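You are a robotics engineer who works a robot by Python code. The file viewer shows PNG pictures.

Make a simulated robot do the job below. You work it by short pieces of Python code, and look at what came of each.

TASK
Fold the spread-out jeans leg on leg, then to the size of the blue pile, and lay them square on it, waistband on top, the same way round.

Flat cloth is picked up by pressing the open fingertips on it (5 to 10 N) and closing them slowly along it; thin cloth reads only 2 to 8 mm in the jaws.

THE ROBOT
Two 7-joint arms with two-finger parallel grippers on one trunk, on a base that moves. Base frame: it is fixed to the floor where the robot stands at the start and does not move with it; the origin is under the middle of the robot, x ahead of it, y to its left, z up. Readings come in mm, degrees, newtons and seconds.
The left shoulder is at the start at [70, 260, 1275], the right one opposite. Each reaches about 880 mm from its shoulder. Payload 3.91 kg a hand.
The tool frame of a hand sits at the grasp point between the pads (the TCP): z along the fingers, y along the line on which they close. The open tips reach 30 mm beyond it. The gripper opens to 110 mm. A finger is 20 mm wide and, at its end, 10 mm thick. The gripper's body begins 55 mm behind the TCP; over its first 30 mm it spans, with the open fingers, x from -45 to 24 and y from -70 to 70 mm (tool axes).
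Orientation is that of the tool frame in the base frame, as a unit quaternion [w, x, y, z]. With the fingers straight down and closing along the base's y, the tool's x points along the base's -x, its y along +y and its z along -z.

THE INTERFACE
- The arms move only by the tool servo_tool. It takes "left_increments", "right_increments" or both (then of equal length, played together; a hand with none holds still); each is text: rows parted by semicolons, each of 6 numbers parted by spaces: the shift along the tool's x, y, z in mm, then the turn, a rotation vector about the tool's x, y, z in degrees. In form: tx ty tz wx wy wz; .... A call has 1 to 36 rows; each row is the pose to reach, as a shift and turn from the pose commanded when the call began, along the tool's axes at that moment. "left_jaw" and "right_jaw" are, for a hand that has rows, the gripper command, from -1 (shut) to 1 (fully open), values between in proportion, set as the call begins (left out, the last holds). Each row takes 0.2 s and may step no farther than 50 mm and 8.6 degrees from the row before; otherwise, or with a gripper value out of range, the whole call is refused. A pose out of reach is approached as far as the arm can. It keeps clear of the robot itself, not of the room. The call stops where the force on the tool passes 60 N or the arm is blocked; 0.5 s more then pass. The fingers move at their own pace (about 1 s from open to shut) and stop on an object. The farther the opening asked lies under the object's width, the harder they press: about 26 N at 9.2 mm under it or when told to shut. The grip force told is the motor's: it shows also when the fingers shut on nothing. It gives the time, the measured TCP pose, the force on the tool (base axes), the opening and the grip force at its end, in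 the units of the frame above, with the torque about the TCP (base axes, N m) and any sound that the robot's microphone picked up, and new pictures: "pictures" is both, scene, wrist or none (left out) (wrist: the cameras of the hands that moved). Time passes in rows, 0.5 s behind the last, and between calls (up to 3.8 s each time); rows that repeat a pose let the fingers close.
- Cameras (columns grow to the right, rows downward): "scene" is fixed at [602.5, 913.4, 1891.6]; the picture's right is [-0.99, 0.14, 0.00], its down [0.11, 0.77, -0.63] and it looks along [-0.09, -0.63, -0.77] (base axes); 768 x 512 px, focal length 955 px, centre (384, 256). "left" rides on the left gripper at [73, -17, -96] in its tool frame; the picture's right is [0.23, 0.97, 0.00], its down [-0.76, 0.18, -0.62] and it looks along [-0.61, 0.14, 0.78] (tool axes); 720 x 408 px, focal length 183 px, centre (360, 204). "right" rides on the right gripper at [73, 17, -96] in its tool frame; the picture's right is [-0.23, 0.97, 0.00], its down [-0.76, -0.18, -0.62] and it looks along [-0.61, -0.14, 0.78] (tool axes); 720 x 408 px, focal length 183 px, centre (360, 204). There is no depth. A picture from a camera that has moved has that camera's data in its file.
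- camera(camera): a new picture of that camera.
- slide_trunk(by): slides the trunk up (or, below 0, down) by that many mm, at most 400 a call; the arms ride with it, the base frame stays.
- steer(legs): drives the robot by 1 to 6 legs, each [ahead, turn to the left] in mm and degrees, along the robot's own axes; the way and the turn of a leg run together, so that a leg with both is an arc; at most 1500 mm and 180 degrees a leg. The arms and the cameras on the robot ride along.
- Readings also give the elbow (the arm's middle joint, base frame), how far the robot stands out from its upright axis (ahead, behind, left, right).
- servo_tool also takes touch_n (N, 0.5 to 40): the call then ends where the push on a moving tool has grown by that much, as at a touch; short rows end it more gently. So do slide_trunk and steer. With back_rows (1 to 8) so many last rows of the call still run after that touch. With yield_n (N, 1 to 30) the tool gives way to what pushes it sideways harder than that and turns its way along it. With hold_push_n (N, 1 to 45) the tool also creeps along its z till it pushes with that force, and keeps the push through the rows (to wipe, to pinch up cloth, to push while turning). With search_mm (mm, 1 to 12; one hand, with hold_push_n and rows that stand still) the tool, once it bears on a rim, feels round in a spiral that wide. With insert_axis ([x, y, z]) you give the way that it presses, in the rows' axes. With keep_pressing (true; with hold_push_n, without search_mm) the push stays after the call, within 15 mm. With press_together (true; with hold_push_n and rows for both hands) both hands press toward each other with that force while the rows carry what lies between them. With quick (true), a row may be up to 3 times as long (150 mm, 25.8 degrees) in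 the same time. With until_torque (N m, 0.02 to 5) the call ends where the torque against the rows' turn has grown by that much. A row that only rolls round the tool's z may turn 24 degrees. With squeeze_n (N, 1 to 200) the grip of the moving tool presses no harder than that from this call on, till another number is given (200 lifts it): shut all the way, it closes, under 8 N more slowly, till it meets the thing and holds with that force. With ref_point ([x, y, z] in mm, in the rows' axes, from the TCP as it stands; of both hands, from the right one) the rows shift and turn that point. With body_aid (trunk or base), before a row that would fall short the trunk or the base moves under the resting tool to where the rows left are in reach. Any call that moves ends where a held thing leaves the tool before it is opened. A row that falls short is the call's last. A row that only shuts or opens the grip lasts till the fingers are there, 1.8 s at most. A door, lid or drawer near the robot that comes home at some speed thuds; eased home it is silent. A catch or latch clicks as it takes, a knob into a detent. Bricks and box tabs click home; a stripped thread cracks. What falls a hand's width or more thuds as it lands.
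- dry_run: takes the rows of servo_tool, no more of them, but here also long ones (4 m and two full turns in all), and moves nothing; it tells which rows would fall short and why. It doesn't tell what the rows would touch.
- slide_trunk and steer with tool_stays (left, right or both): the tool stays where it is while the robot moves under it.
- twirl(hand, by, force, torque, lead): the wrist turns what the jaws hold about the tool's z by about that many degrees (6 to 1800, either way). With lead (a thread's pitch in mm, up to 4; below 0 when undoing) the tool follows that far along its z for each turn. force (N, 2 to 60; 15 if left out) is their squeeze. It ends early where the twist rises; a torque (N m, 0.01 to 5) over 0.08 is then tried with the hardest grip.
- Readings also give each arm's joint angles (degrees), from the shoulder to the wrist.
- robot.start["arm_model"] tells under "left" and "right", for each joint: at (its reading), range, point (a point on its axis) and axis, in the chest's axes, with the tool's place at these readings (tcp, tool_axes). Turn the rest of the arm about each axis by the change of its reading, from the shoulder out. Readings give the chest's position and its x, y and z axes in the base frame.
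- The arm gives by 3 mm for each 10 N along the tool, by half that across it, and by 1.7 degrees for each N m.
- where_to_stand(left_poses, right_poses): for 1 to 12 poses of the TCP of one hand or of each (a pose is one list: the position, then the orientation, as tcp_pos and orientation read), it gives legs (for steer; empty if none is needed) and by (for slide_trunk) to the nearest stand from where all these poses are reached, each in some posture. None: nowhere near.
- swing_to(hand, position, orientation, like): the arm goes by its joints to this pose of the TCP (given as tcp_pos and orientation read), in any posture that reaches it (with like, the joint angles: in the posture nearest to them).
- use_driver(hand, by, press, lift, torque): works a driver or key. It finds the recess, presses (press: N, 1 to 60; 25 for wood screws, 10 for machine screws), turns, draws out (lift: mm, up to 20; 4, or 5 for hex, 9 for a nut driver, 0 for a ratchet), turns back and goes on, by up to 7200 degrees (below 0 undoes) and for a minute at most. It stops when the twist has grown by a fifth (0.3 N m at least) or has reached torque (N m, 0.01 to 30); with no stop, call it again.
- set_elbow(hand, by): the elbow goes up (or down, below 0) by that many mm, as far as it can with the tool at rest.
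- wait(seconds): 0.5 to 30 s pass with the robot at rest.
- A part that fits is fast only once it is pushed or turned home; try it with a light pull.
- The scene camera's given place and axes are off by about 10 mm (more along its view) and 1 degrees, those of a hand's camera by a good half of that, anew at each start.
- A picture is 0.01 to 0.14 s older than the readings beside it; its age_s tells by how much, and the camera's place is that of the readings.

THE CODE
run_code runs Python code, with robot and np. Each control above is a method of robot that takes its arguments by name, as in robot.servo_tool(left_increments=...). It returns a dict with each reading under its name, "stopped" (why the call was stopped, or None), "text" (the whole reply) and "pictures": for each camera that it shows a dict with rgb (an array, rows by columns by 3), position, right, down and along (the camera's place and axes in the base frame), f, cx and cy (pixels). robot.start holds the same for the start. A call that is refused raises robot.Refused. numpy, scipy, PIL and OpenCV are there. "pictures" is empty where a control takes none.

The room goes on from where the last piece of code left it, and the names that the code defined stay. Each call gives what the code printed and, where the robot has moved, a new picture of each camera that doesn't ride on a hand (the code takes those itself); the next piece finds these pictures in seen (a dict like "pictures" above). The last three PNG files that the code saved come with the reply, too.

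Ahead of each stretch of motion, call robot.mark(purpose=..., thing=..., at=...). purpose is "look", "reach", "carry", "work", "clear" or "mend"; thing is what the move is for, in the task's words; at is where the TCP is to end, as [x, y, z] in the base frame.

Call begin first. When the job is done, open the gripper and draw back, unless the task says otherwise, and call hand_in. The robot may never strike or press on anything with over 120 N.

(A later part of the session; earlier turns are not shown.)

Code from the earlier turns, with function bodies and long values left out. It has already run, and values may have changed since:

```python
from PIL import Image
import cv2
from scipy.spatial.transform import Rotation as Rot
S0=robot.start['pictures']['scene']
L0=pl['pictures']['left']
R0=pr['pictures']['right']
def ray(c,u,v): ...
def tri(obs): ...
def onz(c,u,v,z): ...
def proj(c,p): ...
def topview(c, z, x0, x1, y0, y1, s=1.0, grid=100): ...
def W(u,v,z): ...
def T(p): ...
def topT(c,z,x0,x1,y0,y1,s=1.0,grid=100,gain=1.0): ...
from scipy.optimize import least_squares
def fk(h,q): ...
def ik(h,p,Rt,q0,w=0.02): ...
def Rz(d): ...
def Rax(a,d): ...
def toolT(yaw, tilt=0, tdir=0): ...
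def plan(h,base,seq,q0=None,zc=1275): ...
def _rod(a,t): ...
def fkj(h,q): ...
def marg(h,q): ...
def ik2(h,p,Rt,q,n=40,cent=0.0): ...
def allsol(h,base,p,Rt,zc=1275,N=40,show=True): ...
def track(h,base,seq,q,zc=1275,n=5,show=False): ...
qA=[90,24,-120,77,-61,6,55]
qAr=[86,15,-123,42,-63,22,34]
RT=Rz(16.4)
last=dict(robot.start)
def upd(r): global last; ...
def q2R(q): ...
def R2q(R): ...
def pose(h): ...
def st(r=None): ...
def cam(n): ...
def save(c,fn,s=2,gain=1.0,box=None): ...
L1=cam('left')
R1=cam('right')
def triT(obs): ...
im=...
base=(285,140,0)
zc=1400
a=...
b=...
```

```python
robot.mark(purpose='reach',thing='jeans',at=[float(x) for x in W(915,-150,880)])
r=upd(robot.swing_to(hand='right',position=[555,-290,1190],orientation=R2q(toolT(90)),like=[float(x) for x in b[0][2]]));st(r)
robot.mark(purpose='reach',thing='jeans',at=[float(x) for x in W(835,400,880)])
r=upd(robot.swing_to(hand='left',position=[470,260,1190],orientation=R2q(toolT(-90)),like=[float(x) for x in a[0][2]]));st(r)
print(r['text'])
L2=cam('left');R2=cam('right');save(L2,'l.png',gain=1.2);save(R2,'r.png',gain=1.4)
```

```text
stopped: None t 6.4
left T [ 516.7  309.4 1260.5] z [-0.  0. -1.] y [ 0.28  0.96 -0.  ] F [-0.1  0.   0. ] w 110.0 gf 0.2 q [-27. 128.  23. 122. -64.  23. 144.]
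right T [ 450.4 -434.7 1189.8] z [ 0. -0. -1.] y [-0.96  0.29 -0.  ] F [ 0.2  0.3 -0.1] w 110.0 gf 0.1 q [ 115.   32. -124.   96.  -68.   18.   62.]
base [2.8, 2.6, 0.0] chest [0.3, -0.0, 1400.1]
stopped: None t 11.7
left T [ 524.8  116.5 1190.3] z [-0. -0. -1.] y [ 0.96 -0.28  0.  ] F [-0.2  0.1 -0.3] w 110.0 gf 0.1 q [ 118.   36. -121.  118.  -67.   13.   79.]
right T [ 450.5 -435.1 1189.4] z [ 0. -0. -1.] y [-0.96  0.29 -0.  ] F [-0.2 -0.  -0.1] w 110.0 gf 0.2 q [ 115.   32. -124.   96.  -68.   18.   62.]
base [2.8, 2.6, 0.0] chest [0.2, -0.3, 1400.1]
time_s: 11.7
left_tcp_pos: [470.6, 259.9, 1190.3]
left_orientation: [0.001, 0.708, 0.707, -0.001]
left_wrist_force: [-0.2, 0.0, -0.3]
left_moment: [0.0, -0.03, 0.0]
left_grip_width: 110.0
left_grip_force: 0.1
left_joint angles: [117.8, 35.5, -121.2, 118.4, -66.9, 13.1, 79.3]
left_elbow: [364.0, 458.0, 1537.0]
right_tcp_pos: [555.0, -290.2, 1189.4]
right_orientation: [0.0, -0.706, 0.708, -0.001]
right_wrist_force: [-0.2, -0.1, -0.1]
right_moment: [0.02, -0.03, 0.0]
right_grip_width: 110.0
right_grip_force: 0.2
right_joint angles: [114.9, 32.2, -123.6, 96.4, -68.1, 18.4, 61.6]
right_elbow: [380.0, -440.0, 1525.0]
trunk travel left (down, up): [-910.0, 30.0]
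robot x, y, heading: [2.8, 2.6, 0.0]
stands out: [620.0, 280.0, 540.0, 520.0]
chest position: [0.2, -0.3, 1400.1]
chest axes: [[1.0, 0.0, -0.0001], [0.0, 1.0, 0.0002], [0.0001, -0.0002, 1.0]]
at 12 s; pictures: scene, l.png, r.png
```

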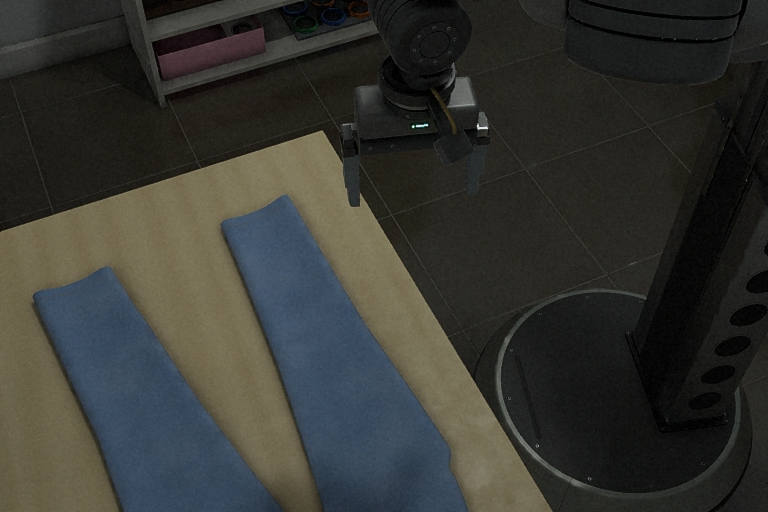

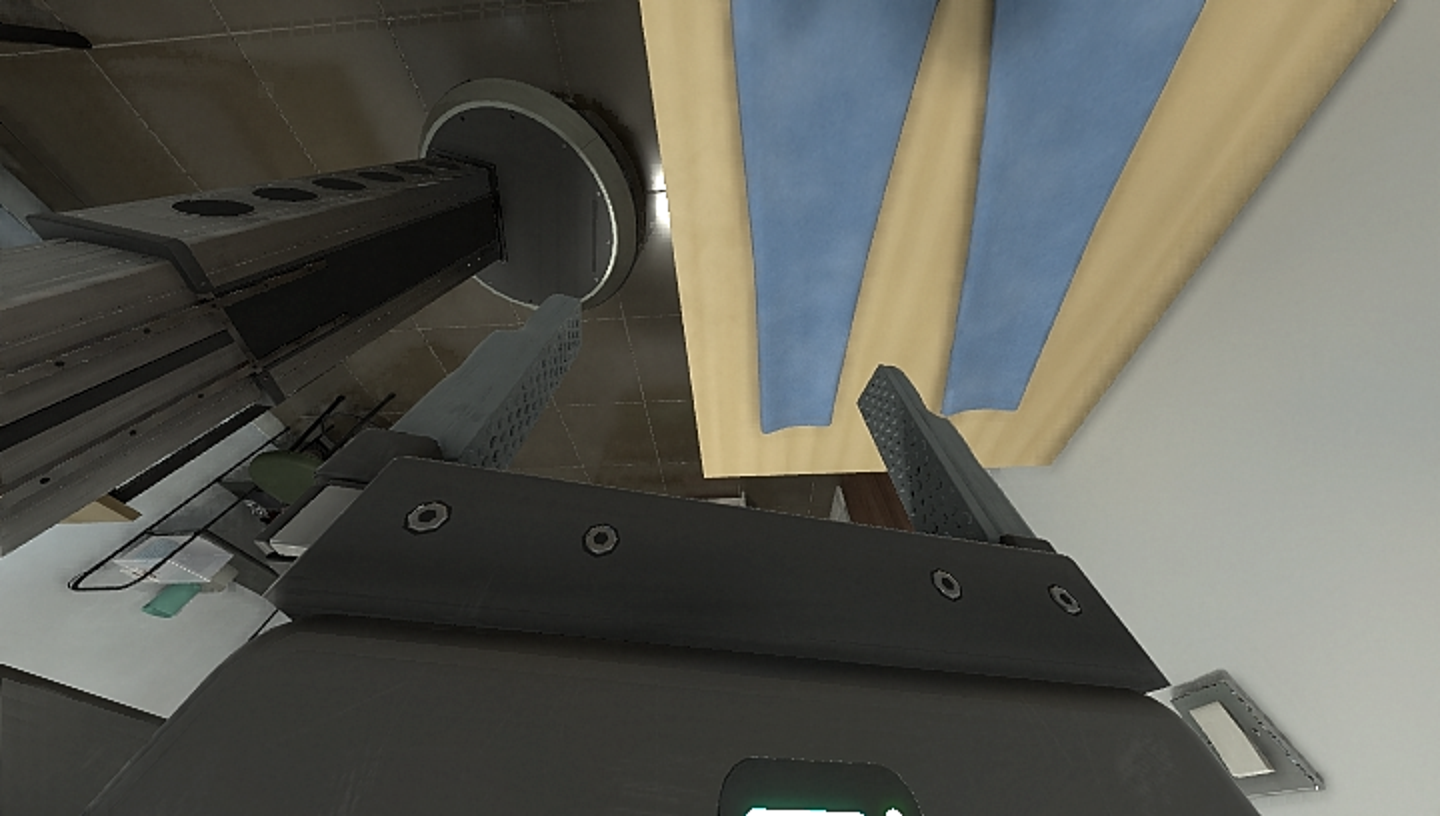

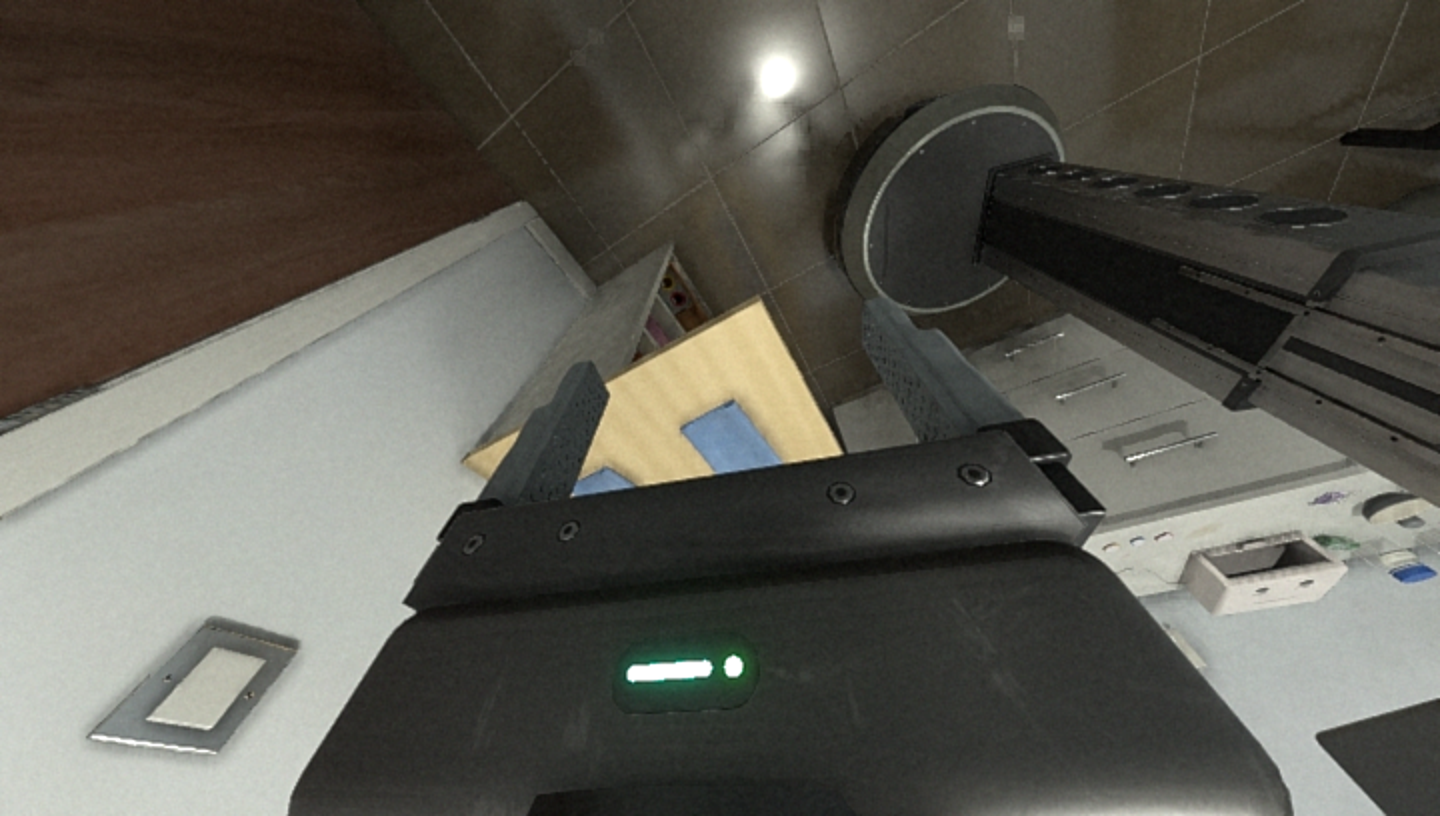

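```python
for px in [(658,368),(719,349),(688,407)]:
    o,d=ray(R2,*px);o=T(o);d=T(d);print(px,np.round(d,3),[np.round(o+d*(vv-o[1])/d[1]) for vv in (620,700,850,1015)])
print('switch',triT([(R2,97,343),(L2,616,369)]))
for px in [(562,225),(608,217),(502,177)]:
    o,d=ray(R2,*px);o=T(o);d=T(d);print('handle',px,[np.round(o+d*(vv-o[1])/d[1]) for vv in (570,600)])
print('counter floor',np.round(T(onz(R2,418,203,0))),np.round(T(onz(R2,530,157,0))))
save(R2,'r2.png',s=4,gain=1.3,box=(400,130,720,408))
Image.fromarray(topT(L2,850,400,1100,-400,400,1.5)).save('tl.png')
```

```text
(658, 368) [-0.361  0.927 -0.106] [array([ -23.,  620., 1157.]), array([ -54.,  700., 1148.]), array([-112.,  850., 1131.]), array([-177., 1015., 1112.])]
(719, 349) [-0.466  0.876 -0.124] [array([-183.,  620., 1127.]), array([-226.,  700., 1116.]), array([-305.,  850., 1094.]), array([-393., 1015., 1071.])]
(688, 407) [-0.352  0.935 -0.039] [array([  -9.,  620., 1238.]), array([ -39.,  700., 1235.]), array([ -95.,  850., 1229.]), array([-158., 1015., 1222.])]
switch (array([1062., -378., 1189.]), [9.2, 9.2])
handle (562, 225) [array([-144.,  570.,  632.]), array([-159.,  600.,  614.])]
handle (608, 217) [array([-302.,  570.,  658.]), array([-322.,  600.,  640.])]
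handle (502, 177) [array([-135.,  570.,  151.]), array([-150.,  600.,  119.])]
counter floor [465. 638.   0.] [-401.  626.    0.]
at 12 s; pictures: r2.png, tl.png
```

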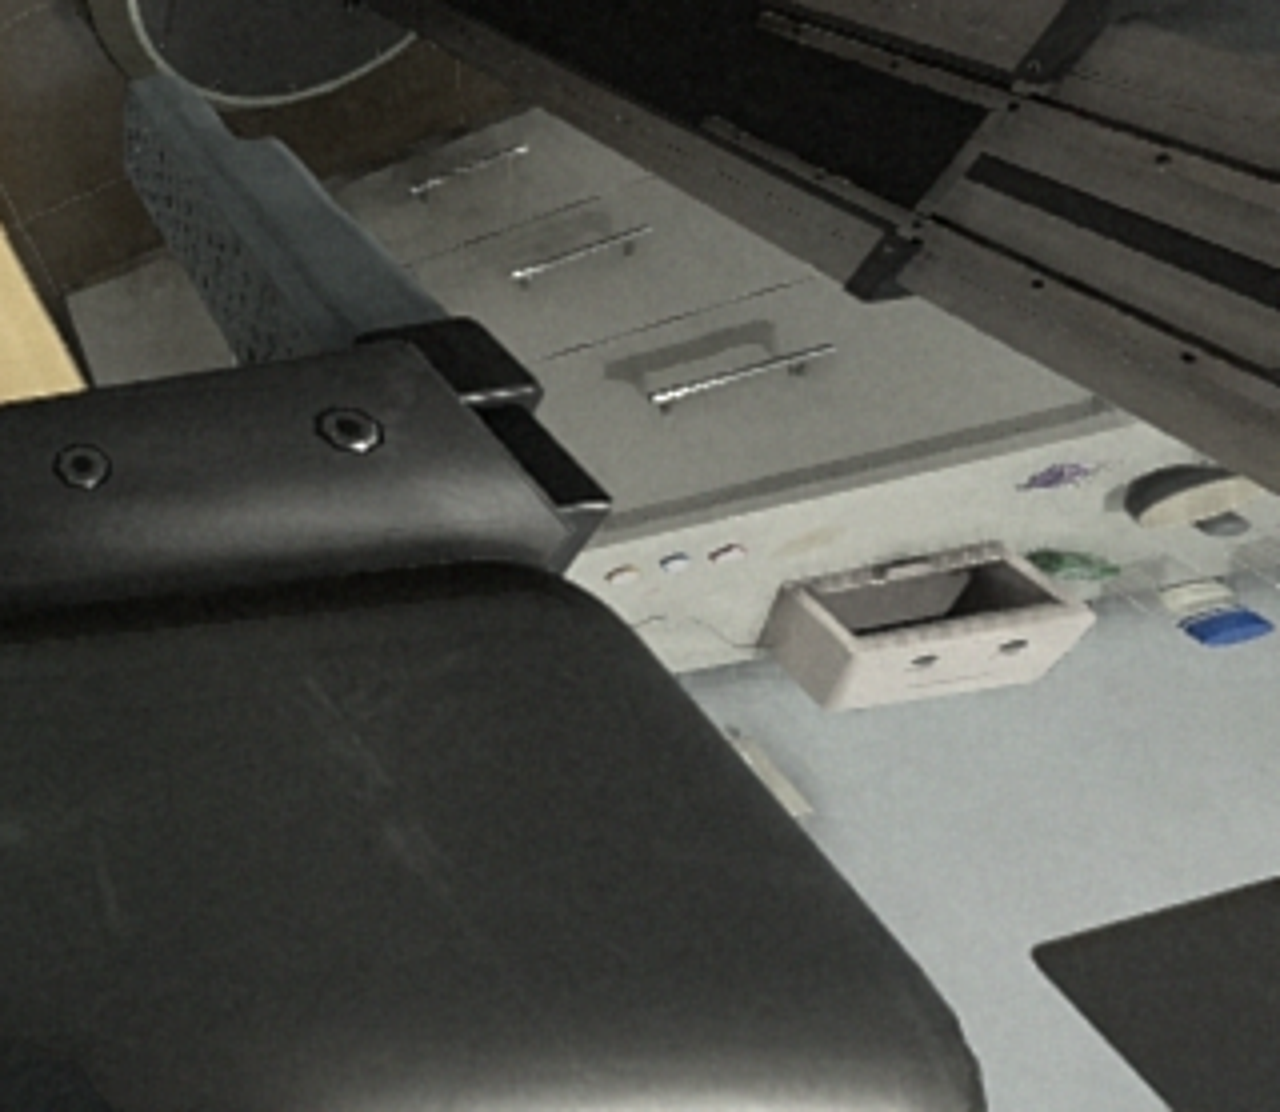

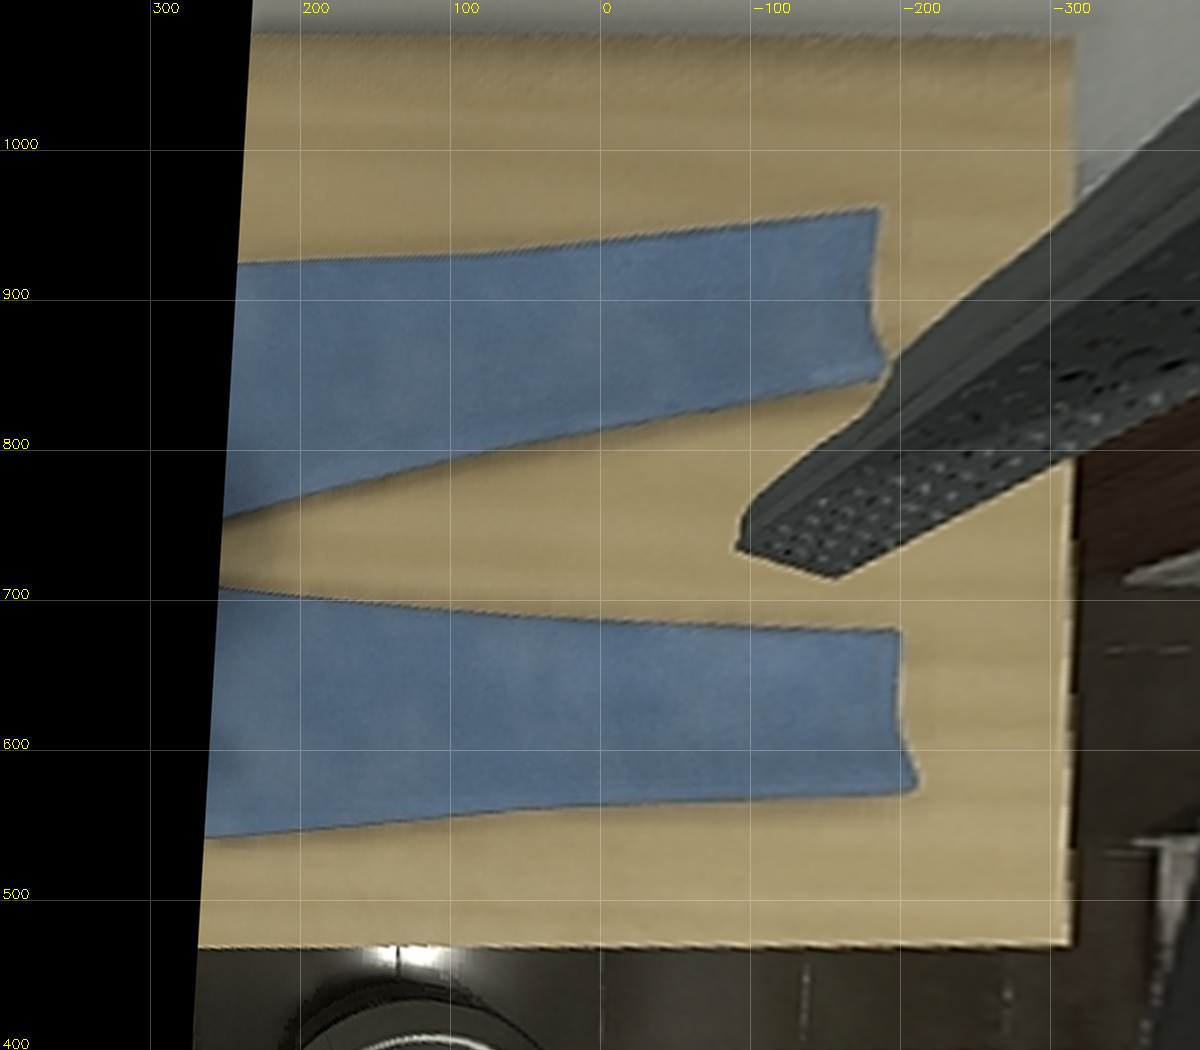

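```python
def endpose(p,legs):
    x,y,h=p
    for l,t in legs:
        tr=np.radians(t);c=l*(np.sinc(tr/2/np.pi));a=np.radians(h)+tr/2
        x+=c*np.cos(a);y+=c*np.sin(a);h+=t
    return np.array([x,y,h])
p0=last['robot x, y, heading'];tg=W(285,140,0)
sol=least_squares(lambda x:endpose(p0,[(30,x[0]),(x[1],16.4-x[0])])[:2]-tg[:2],[60,300]).x
legs=[[30,float(sol[0])],[float(sol[1]),float(16.4-sol[0])]];print(legs)
robot.mark(purpose='reach',thing='jeans',at=[float(x) for x in W(835,400,880)])
r=upd(robot.steer(legs=legs));st(r);print(T(list(last['robot x, y, heading'][:2])+[0]))
L3=cam('left');R3=cam('right');save(L3,'l.png',gain=1.2);save(R3,'r.png',gain=1.2)
```

```text
[[30, 70.1825310874788], [296.5806543071519, -53.782531087478795]]
stopped: None t 18.1
left T [ 765.8  372.5 1189.8] z [-0. -0. -1.] y [ 1.   -0.04 -0.  ] F [ 0.2  0.1 -0.1] w 110.0 gf 0.0 q [ 118.   36. -121.  118.  -67.   13.   80.]
right T [ 830.  -180.3 1189.4] z [-0.  0. -1.] y [-1.    0.04  0.  ] F [ 0.3 -0.2  0.1] w 110.0 gf 0.1 q [ 115.   32. -123.   96.  -68.   19.   62.]
base [233.0, 207.7, 14.3] chest [238.2, 206.1, 1400.1]
[282.16247665 133.46395307   0.        ]
at 18 s; pictures: scene, l.png, r.png
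```

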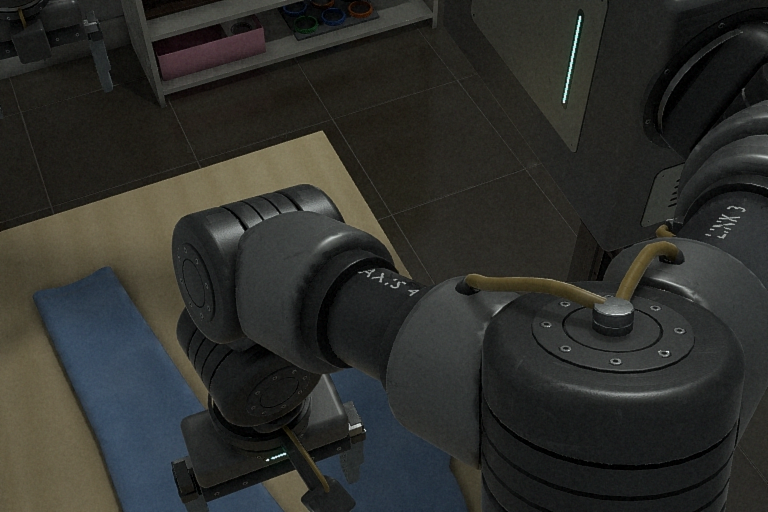

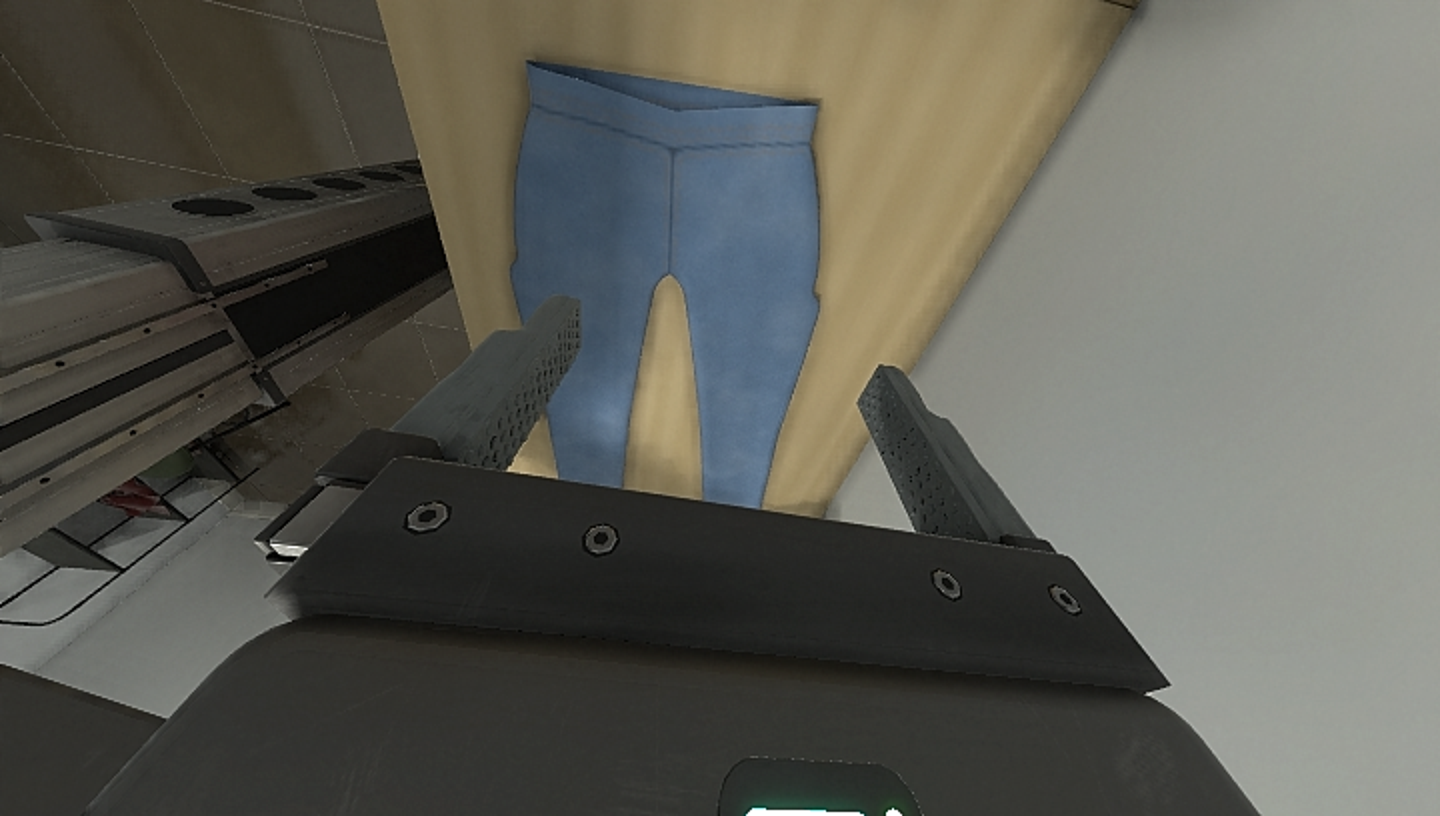

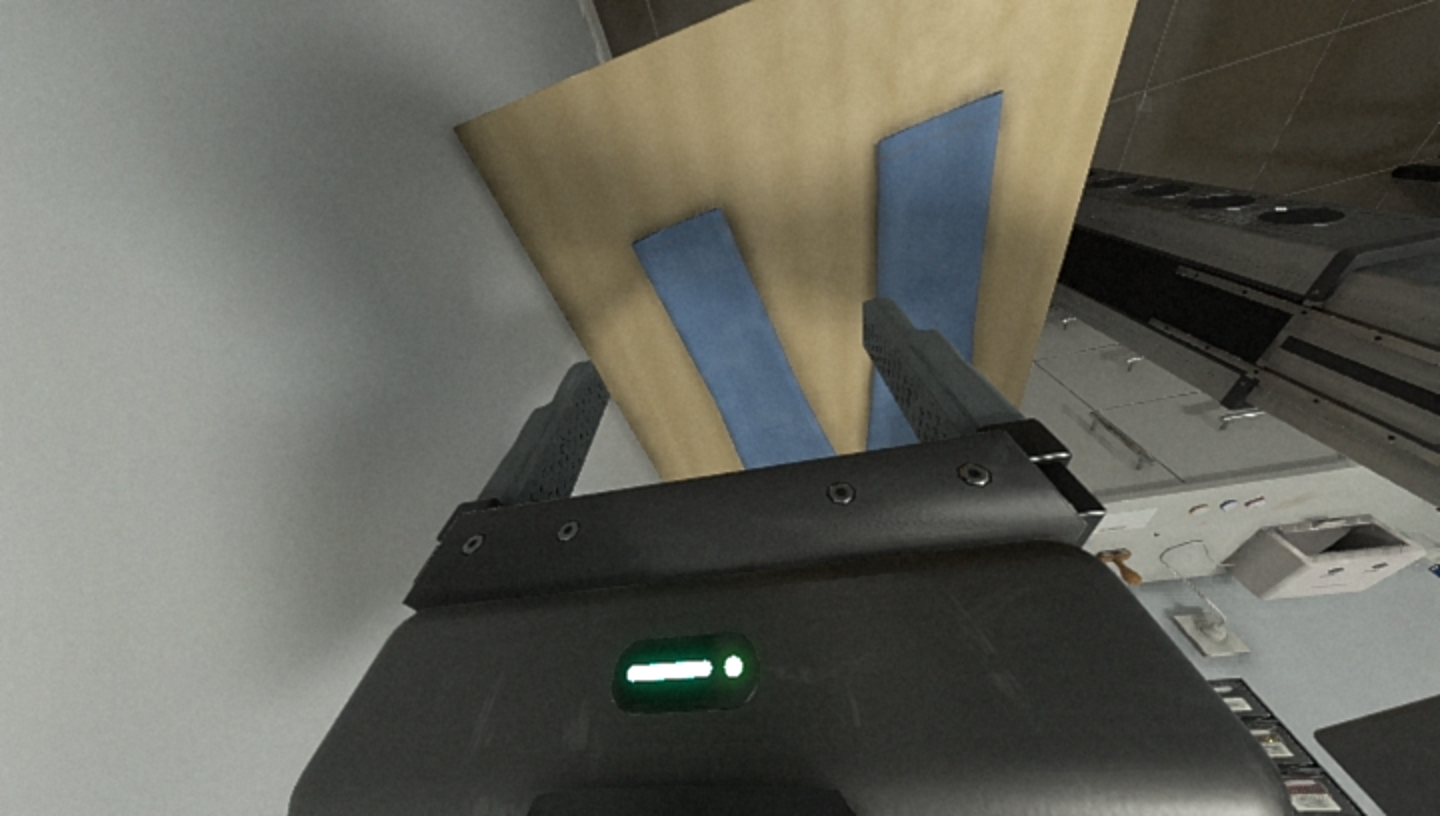

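```python
Image.fromarray(topT(L3,858,450,1080,-250,550,1.6,grid=50)).save('tl.png')
Image.fromarray(topT(R3,858,450,1080,-350,450,1.6,grid=50)).save('tr.png')
print('crotch',triT([(L0,358.5,195),(L1,359,171.5),(L3,334.5,137),(R0,559.5,184.5),(R1,525.5,162)]))
print('seam T',triT([(L0,406.5,190),(L1,398,166),(L3,336.5,74)]))
print('corner A',triT([(L0,19.5,97),(L1,96.5,87),(L2,352.5,238.5),(R0,312,203.5),(R1,319.5,184),(R2,380,148)]))
print('corner B',triT([(L2,526,232),(R2,231,230.5),(R3,226.5,63.5)]))
print('hem near out',triT([(L0,120,149),(L1,169,131),(L2,381.5,216.5),(R3,501,45.5),(R2,366.5,200),(R1,364,193)]))
print('hem far out',triT([(L2,509.5,204.5),(R3,316.5,122)]))
```

```text
crotch (array([717., 295., 849.]), [0.6, 1.0, 4.0, 0.7, 2.8])
seam T (array([710., 415., 845.]), [2.1, 2.6, 2.5])
corner A (array([ 464., -315.,  839.]), [5.4, 4.8, 11.1, 11.3, 7.5, 8.2])
corner B (array([1062., -310.,  844.]), [15.2, 12.2, 4.2])
hem near out (array([ 565., -200.,  856.]), [3.3, 2.0, 10.4, 2.9, 6.3, 9.3])
hem far out (array([ 935., -169.,  871.]), [8.7, 8.7])
at 18 s; pictures: tl.png, tr.png
```

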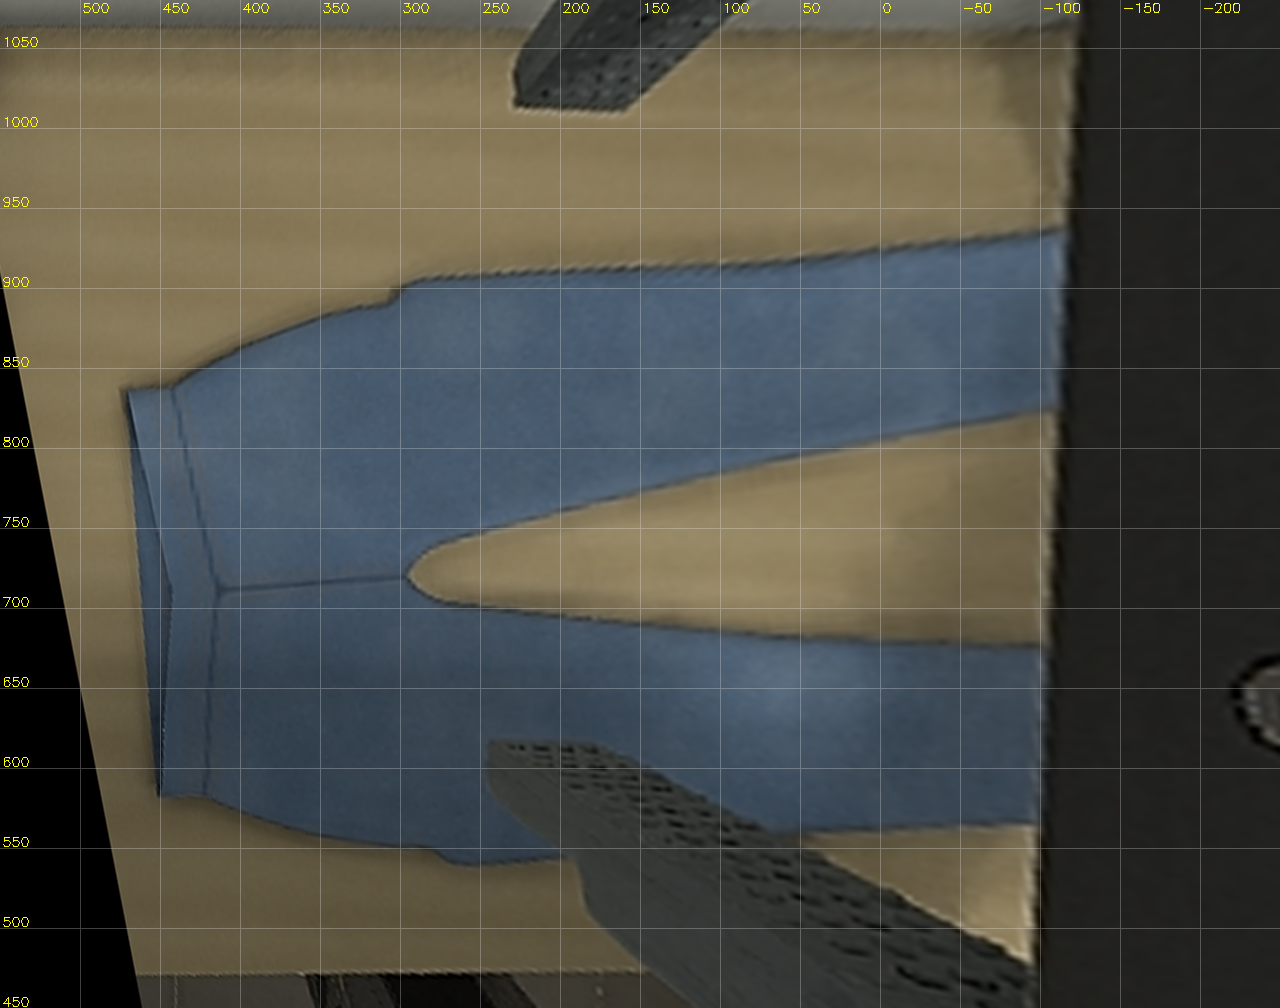

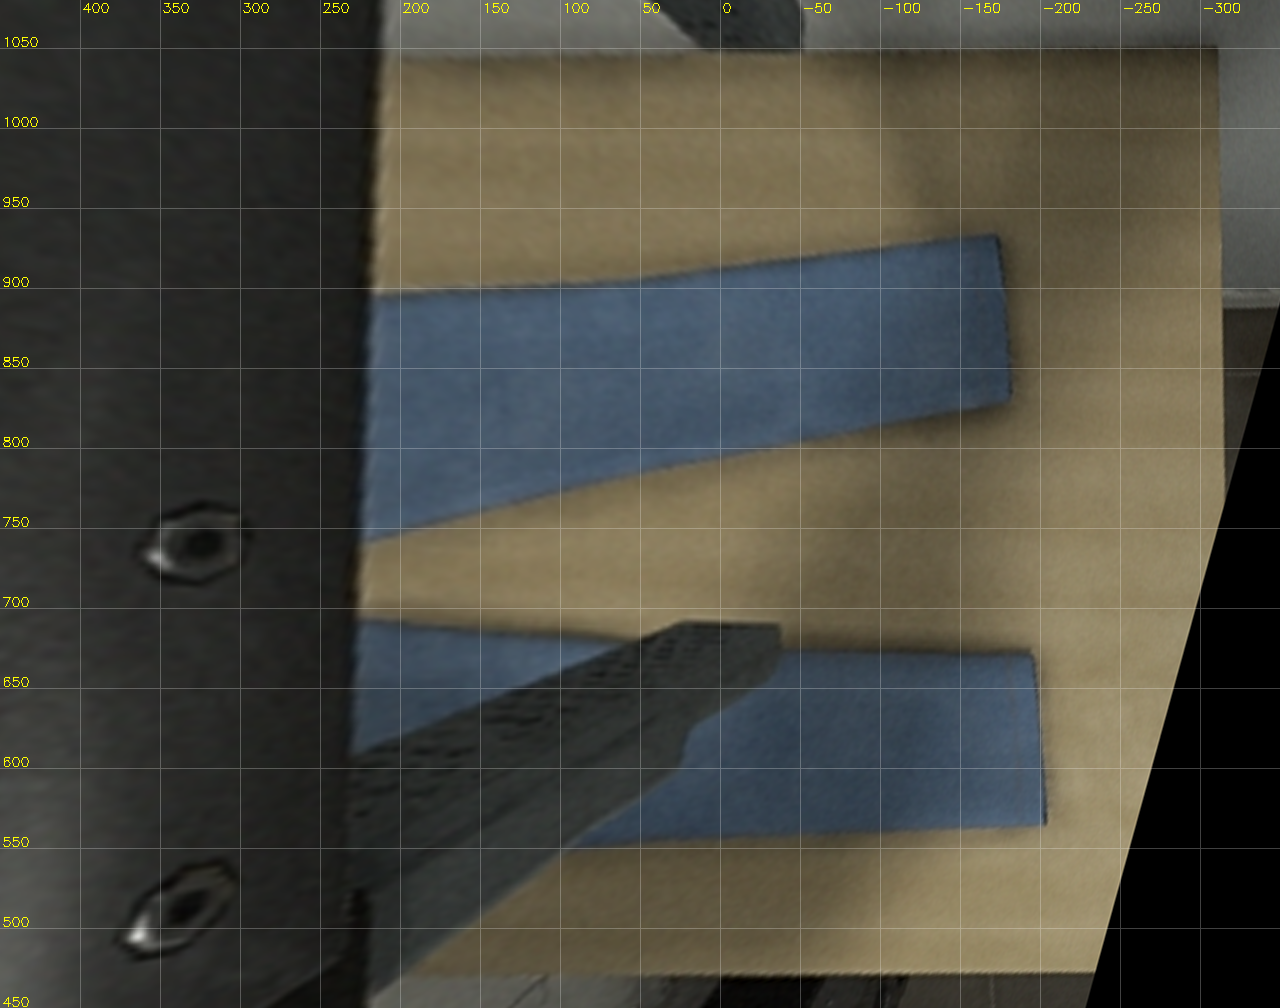

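```python
from scipy.ndimage import map_coordinates, gaussian_filter
def camfix(c,d):
    # d: rotvec(deg, camera axes), shift (mm, camera axes)
    M=np.array([c['right'],c['down'],c['along']]).T
    u_,_,vt=np.linalg.svd(M);M=u_@vt
    M2=M@Rot.from_rotvec(np.radians(d[:3])).as_matrix()
    c2=dict(c);c2['right'],c2['down'],c2['along']=M2.T;c2['position']=np.array(c['position'])+M@d[3:6];return c2
views={'L0':(L0,0),'L1':(L1,0),'L2':(L2,0),'L3':(L3,0),'R0':(R0,1),'R1':(R1,1),'R2':(R2,1),'R3':(R3,1),'S0':(S0,2)}
# manual image segments on table edges: f front, r right, b back, s seam
segs={'L0':[('f',(60,93),(500,58.5)),('r',(25,102),(150,221)),('s',(502,108),(472,190))],
'L1':[('f',(110,86),(470,58)),('r',(100,91),(190,204)),('s',(471,97),(451,175)),('b',(380,243),(440,239))],
'L2':[('f',(322,10),(352,230)),('r',(360,238),(435,235.5)),('b',(535,222),(690,9))],
'L3':[('f',(190,5),(232,165)),('b',(565,13),(460,175))],
'R0':[('f',(320,200),(425,149)),('f',(450,137),(700,8)),('r',(315,207),(340,236))],
'R1':[('f',(325,181),(640,10)),('r',(322,188),(358,232)),('s',(680,28),(622,190))],
'R2':[('f',(383,153),(418,221)),('r',(374,151),(310,186))],
'R3':[('f',(567,8),(514,200)),('r',(232,61),(370,2)),('b',(230,69),(292,175))],
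'S0':[('f',(326,137),(548,505)),('r',(5,229),(315,132))]}
def edgepts(c,a,b,n=14,w=3.5,ridge=False):
    g=c['rgb'].astype(float);s=gaussian_filter(g[...,0]*1.0-g[...,2]*0.7,0.6)
    a=np.array(a,float);b=np.array(b,float);t=(b-a)/np.linalg.norm(b-a);nn=np.array([-t[1],t[0]]);out=[]
    ks=np.arange(-w,w+.01,0.1)
    for f in np.linspace(0,1,n):
        p=a+(b-a)*f
        pr=np.mean([map_coordinates(s,(p+t*j+ks[:,None]*nn).T[::-1],order=3,mode='nearest') for j in(-2,0,2)],0)
        k=np.argmin(pr) if ridge else np.argmax(np.abs(np.gradient(pr)))
        out.append(p+ks[k]*nn+0.5)
    return np.array(out)
EP=[(n,k,edgepts(views[n][0],np.array(a)-.5,np.array(b)-.5,ridge=(k=='s'))) for n in segs for k,a,b in segs[n]]
PTS=[[('L0',358.5,195),('L1',359,171.5),('L3',334.5,137),('R0',559.5,184.5),('R1',525.5,162)],
[('L0',406.5,190),('L1',398,166),('L3',336.5,74)],
[('L0',432.5,139),('L1',417.5,121),('L3',263.5,30.5),('R1',605.5,87.5)],
[('L0',423,225.5),('L1',413,199),('L3',409.5,50),('R0',642.5,188),('R1',594.5,166)],
[('L0',160,189),('L1',196,165.5),('L2',415.5,212),('R3',439,72),('R2',340.5,214),('R1',379,210.5),('S0',221,223)]]
def resid(x):
    D=x[:18].reshape(3,6);zt,uf,vr,ub,vs,ang=x[18:24];P=x[24:].reshape(-1,3)
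    cs={n:camfix(c,D[i]) for n,(c,i) in views.items()};Rr=RT@Rz(ang);out=[]
    for n,k,e in EP:
        ab={'f':([uf,0],[uf,100]),'b':([ub,0],[ub,100]),'r':([600,vr],[700,vr]),'s':([600,vs],[700,vs])}[k]
        c=cs[n];A,B=[Rr@np.array([p[0],p[1],zt])-c['position'] for p in ab];N=np.cross(A,B)
        l=np.array([N@c['right'],N@c['down'],N@c['along']*c['f']]);l/=np.linalg.norm(l[:2])
        out+=list(((e[:,0]-c['cx'])*l[0]+(e[:,1]-c['cy'])*l[1]+l[2])/(1.5 if k=='b' else 0.7))
    for p,ob in zip(P,PTS):
        for n,u,v in ob: out+=list((proj(cs[n],p)[0]-[u,v])/(4 if n=='S0' else 1.0))
    out+=list((D/np.array([[.5]*3+[4]*3,[.5]*3+[4]*3,[1]*3+[12]*3])).ravel())
    return np.array(out)
x0=np.r_[np.zeros(18),848,460,-308,1060,575,0,np.concatenate([tri([(views[n][0],u,v) for n,u,v in ob])[0] for ob in PTS])]
r_=least_squares(resid,x0,loss='soft_l1');xf=r_.x
print(np.round(xf[:18].reshape(3,6),2),np.round(xf[18:24],1));print([np.round(T(p)) for p in xf[24:].reshape(-1,3)])
rs=resid(xf);print([(n,k,round(float(np.median(rs[i*14:(i+1)*14])),1)) for i,(n,k,_) in enumerate(EP)])
```

```text
[[-0.23 -0.38 -0.22 -4.38 -1.8   7.75]
 [-0.27 -1.22  0.39  5.84  2.37 -5.84]
 [-0.56  0.37  0.1   3.95  0.86  1.56]] [ 8.4660e+02  4.6220e+02 -3.1930e+02  1.0596e+03  5.6460e+02  2.0000e-01]
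[array([716., 286., 851.]), array([706., 407., 850.]), array([580., 444., 861.]), array([831., 465., 854.]), array([ 668., -192.,  857.])]
[('L0', 'f', 0.0), ('L0', 'r', 0.1), ('L0', 's', 0.2), ('L1', 'f', 0.1), ('L1', 'r', 0.0), ('L1', 's', 0.0), ('L1', 'b', 0.1), ('L2', 'f', 0.1), ('L2', 'r', 0.0), ('L2', 'b', 0.2), ('L3', 'f', 0.1), ('L3', 'b', 0.2), ('R0', 'f', 0.9), ('R0', 'f', -3.4), ('R0', 'r', 0.3), ('R1', 'f', 0.9), ('R1', 'r', 0.2), ('R1', 's', -0.4), ('R2', 'f', -0.0), ('R2', 'r', -0.0), ('R3', 'f', 0.1), ('R3', 'r', -0.2), ('R3', 'b', -0.5), ('S0', 'f', -0.0), ('S0', 'r', 0.0)]
at 18 s; pictures: none, as the robot has not moved
```

```python
DC={'left':xf[0:6],'right':xf[6:12],'scene':xf[12:18]}
def toolpt(h,p): return np.array(last[h+'_tcp_pos'])+q2R(last[h+'_orientation'])@np.array(p,float)
ims=[]
for h,c in(('left',L3),('right',R3)):
    box=(230,130,490,240);s=6
    im=np.array(Image.fromarray(np.clip(c['rgb']*1.6,0,255).astype(np.uint8)).crop(box).resize((260*s,110*s),Image.BICUBIC))
    for cc,col in((c,(255,0,0)),(camfix(c,DC[h]),(0,255,0))):
        for sy in(-1,1):
            pts=[(10,55*sy,-30),(10,55*sy,30),(-10,55*sy,30),(-10,55*sy,-30)]
            uv=np.array([(proj(cc,toolpt(h,p))[0]-box[:2])*s for p in pts]).astype(np.int32)
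            cv2.polylines(im,[uv],False,col,1)
    ims.append(im)
Image.fromarray(np.vstack(ims)).save('f.png')
```

```text
at 18 s; pictures: f.png
```

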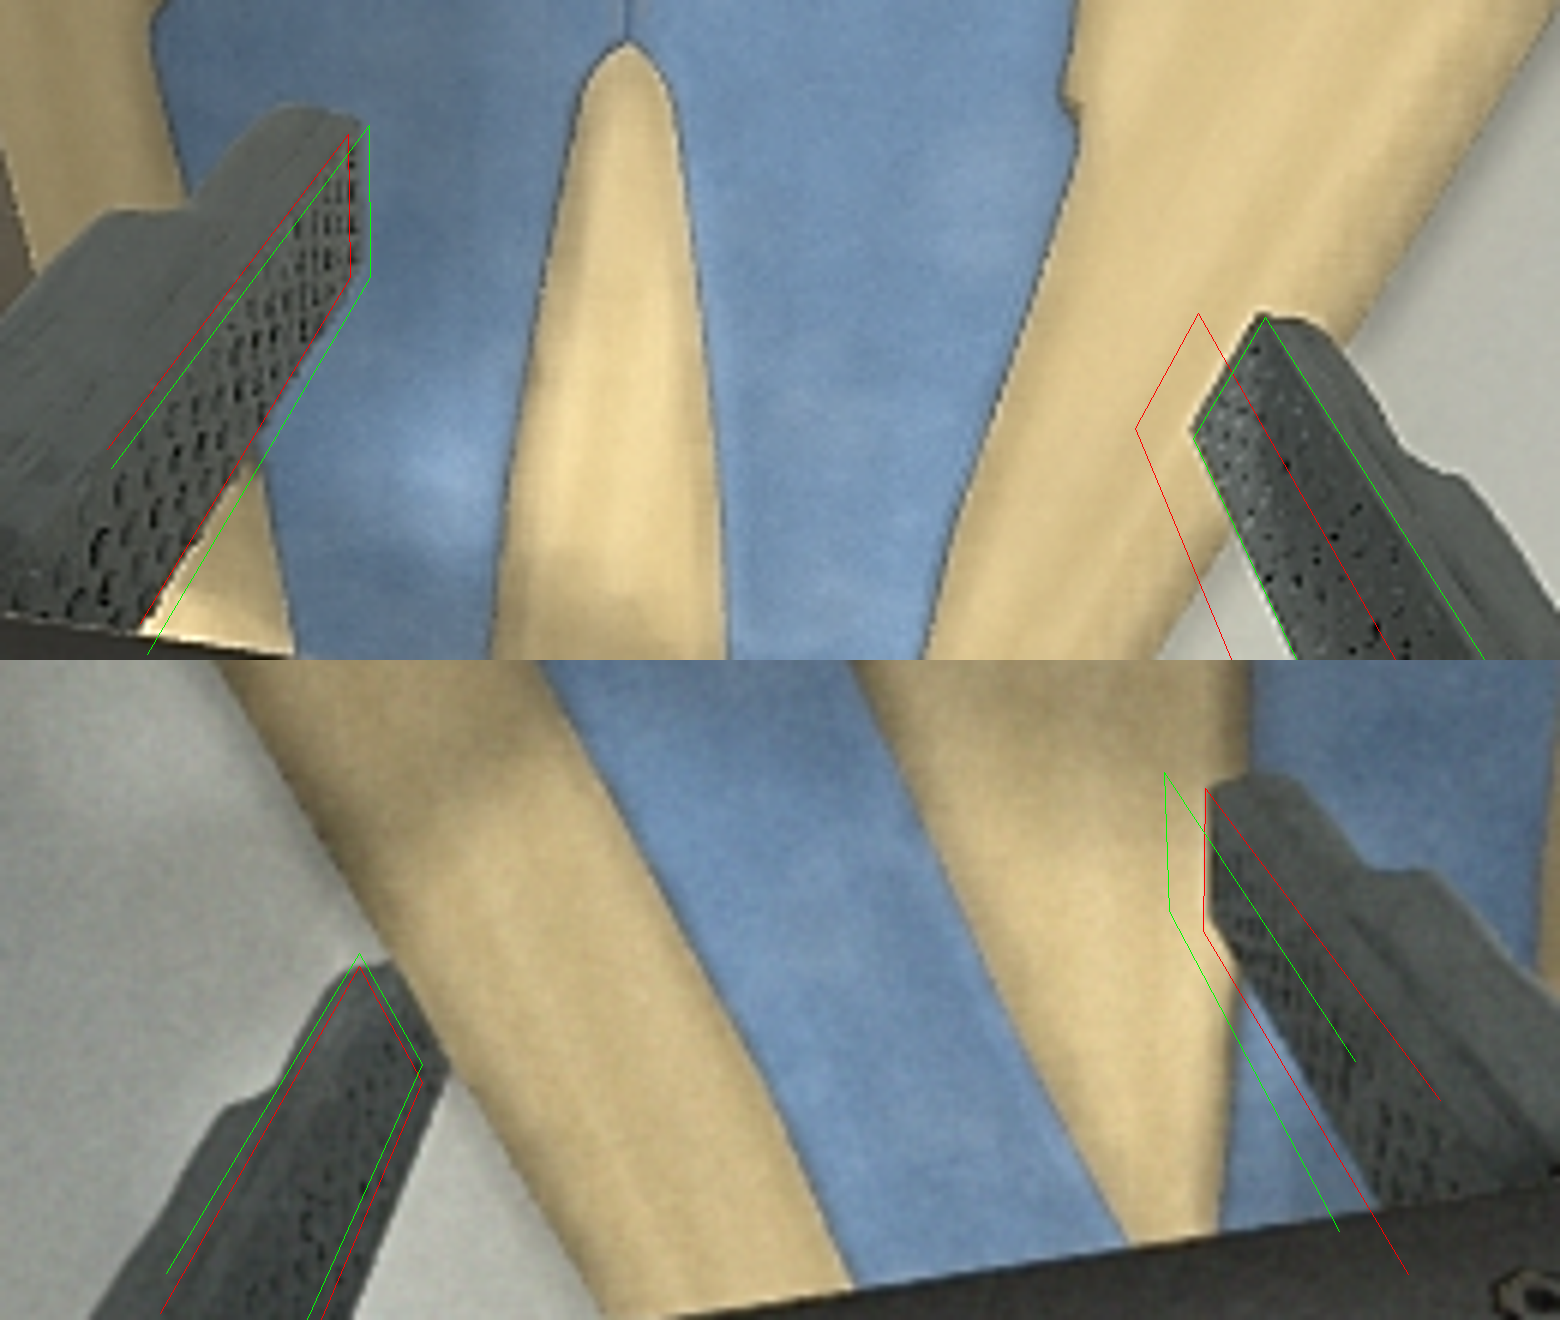

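```python
FT=[]
for h,n,obs in(('left','L3',[((10,-55,30),365,120),((-10,-55,30),362,262),((10,55,30),1261,314),((-10,55,30),1189,430)]),('right','R3',[((10,-55,30),390,302),((-10,-55,30),451,408),((10,55,30),1209,130),((-10,55,30),1211,260)])):
    for p,u,v in obs: FT.append((n,toolpt(h,p),230+u/6,130+v/6))
EP=[e for e in EP if not(e[0] in('R0','R1') and e[1]=='f')]
def resid2(x):
    D=x[:18].reshape(3,6);out=[]
    for n,p,u,v in FT: out+=list((proj(camfix(views[n][0],D[views[n][1]]),p)[0]-[u,v])/0.7)
    return np.r_[resid(x),out]
r_=least_squares(resid2,xf,loss='soft_l1');xf=r_.x
print(np.round(xf[:18].reshape(3,6),2),np.round(xf[18:24],1));print([np.round(T(p)) for p in xf[24:].reshape(-1,3)])
rs=resid2(xf);print([(n,k,round(float(np.median(rs[i*14:(i+1)*14])),1)) for i,(n,k,_) in enumerate(EP)]);print(np.round(rs[-16:],1))
DC={'left':xf[0:6],'right':xf[6:12],'scene':xf[12:18]}
def cam(n): return camfix(robot.camera(camera=n)['pictures'][n],DC[n])
Image.fromarray(topT(camfix(L3,DC['left']),855,450,1080,-250,550,1.6,grid=50)).save('tl.png')
Image.fromarray(topT(camfix(R3,DC['right']),855,450,1080,-350,450,1.6,grid=50)).save('tr.png')
```

```text
[[-0.21 -0.28 -0.34 -3.66 -1.02  7.9 ]
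 [-0.39 -0.77  0.05 -0.22  0.68 -5.53]
 [-0.57  0.28 -0.02  3.83  0.85  1.29]] [ 8.4550e+02  4.6370e+02 -3.2230e+02  1.0627e+03  5.6490e+02  3.0000e-01]
[array([716., 287., 851.]), array([707., 407., 851.]), array([580., 444., 861.]), array([830., 467., 855.]), array([ 671., -193.,  855.])]
[('L0', 'f', -0.0), ('L0', 'r', 0.0), ('L0', 's', 0.2), ('L1', 'f', 0.0), ('L1', 'r', -0.3), ('L1', 's', 0.1), ('L1', 'b', 0.0), ('L2', 'f', -0.3), ('L2', 'r', 0.2), ('L2', 'b', 0.2), ('L3', 'f', -0.2), ('L3', 'b', 0.1), ('R0', 'r', 0.3), ('R1', 'r', 0.2), ('R1', 's', -0.3), ('R2', 'f', -0.4), ('R2', 'r', -0.2), ('R3', 'f', 0.6), ('R3', 'r', 0.0), ('R3', 'b', -0.4), ('S0', 'f', -0.0), ('S0', 'r', 0.0)]
[-0.9 -0.7  0.   1.9 -0.5 -0.4 -0.6  0.9  0.6 -0.4  0.3  0.8 -0.5 -1.1
 -1.   1. ]
at 18 s; pictures: tl.png, tr.png
```

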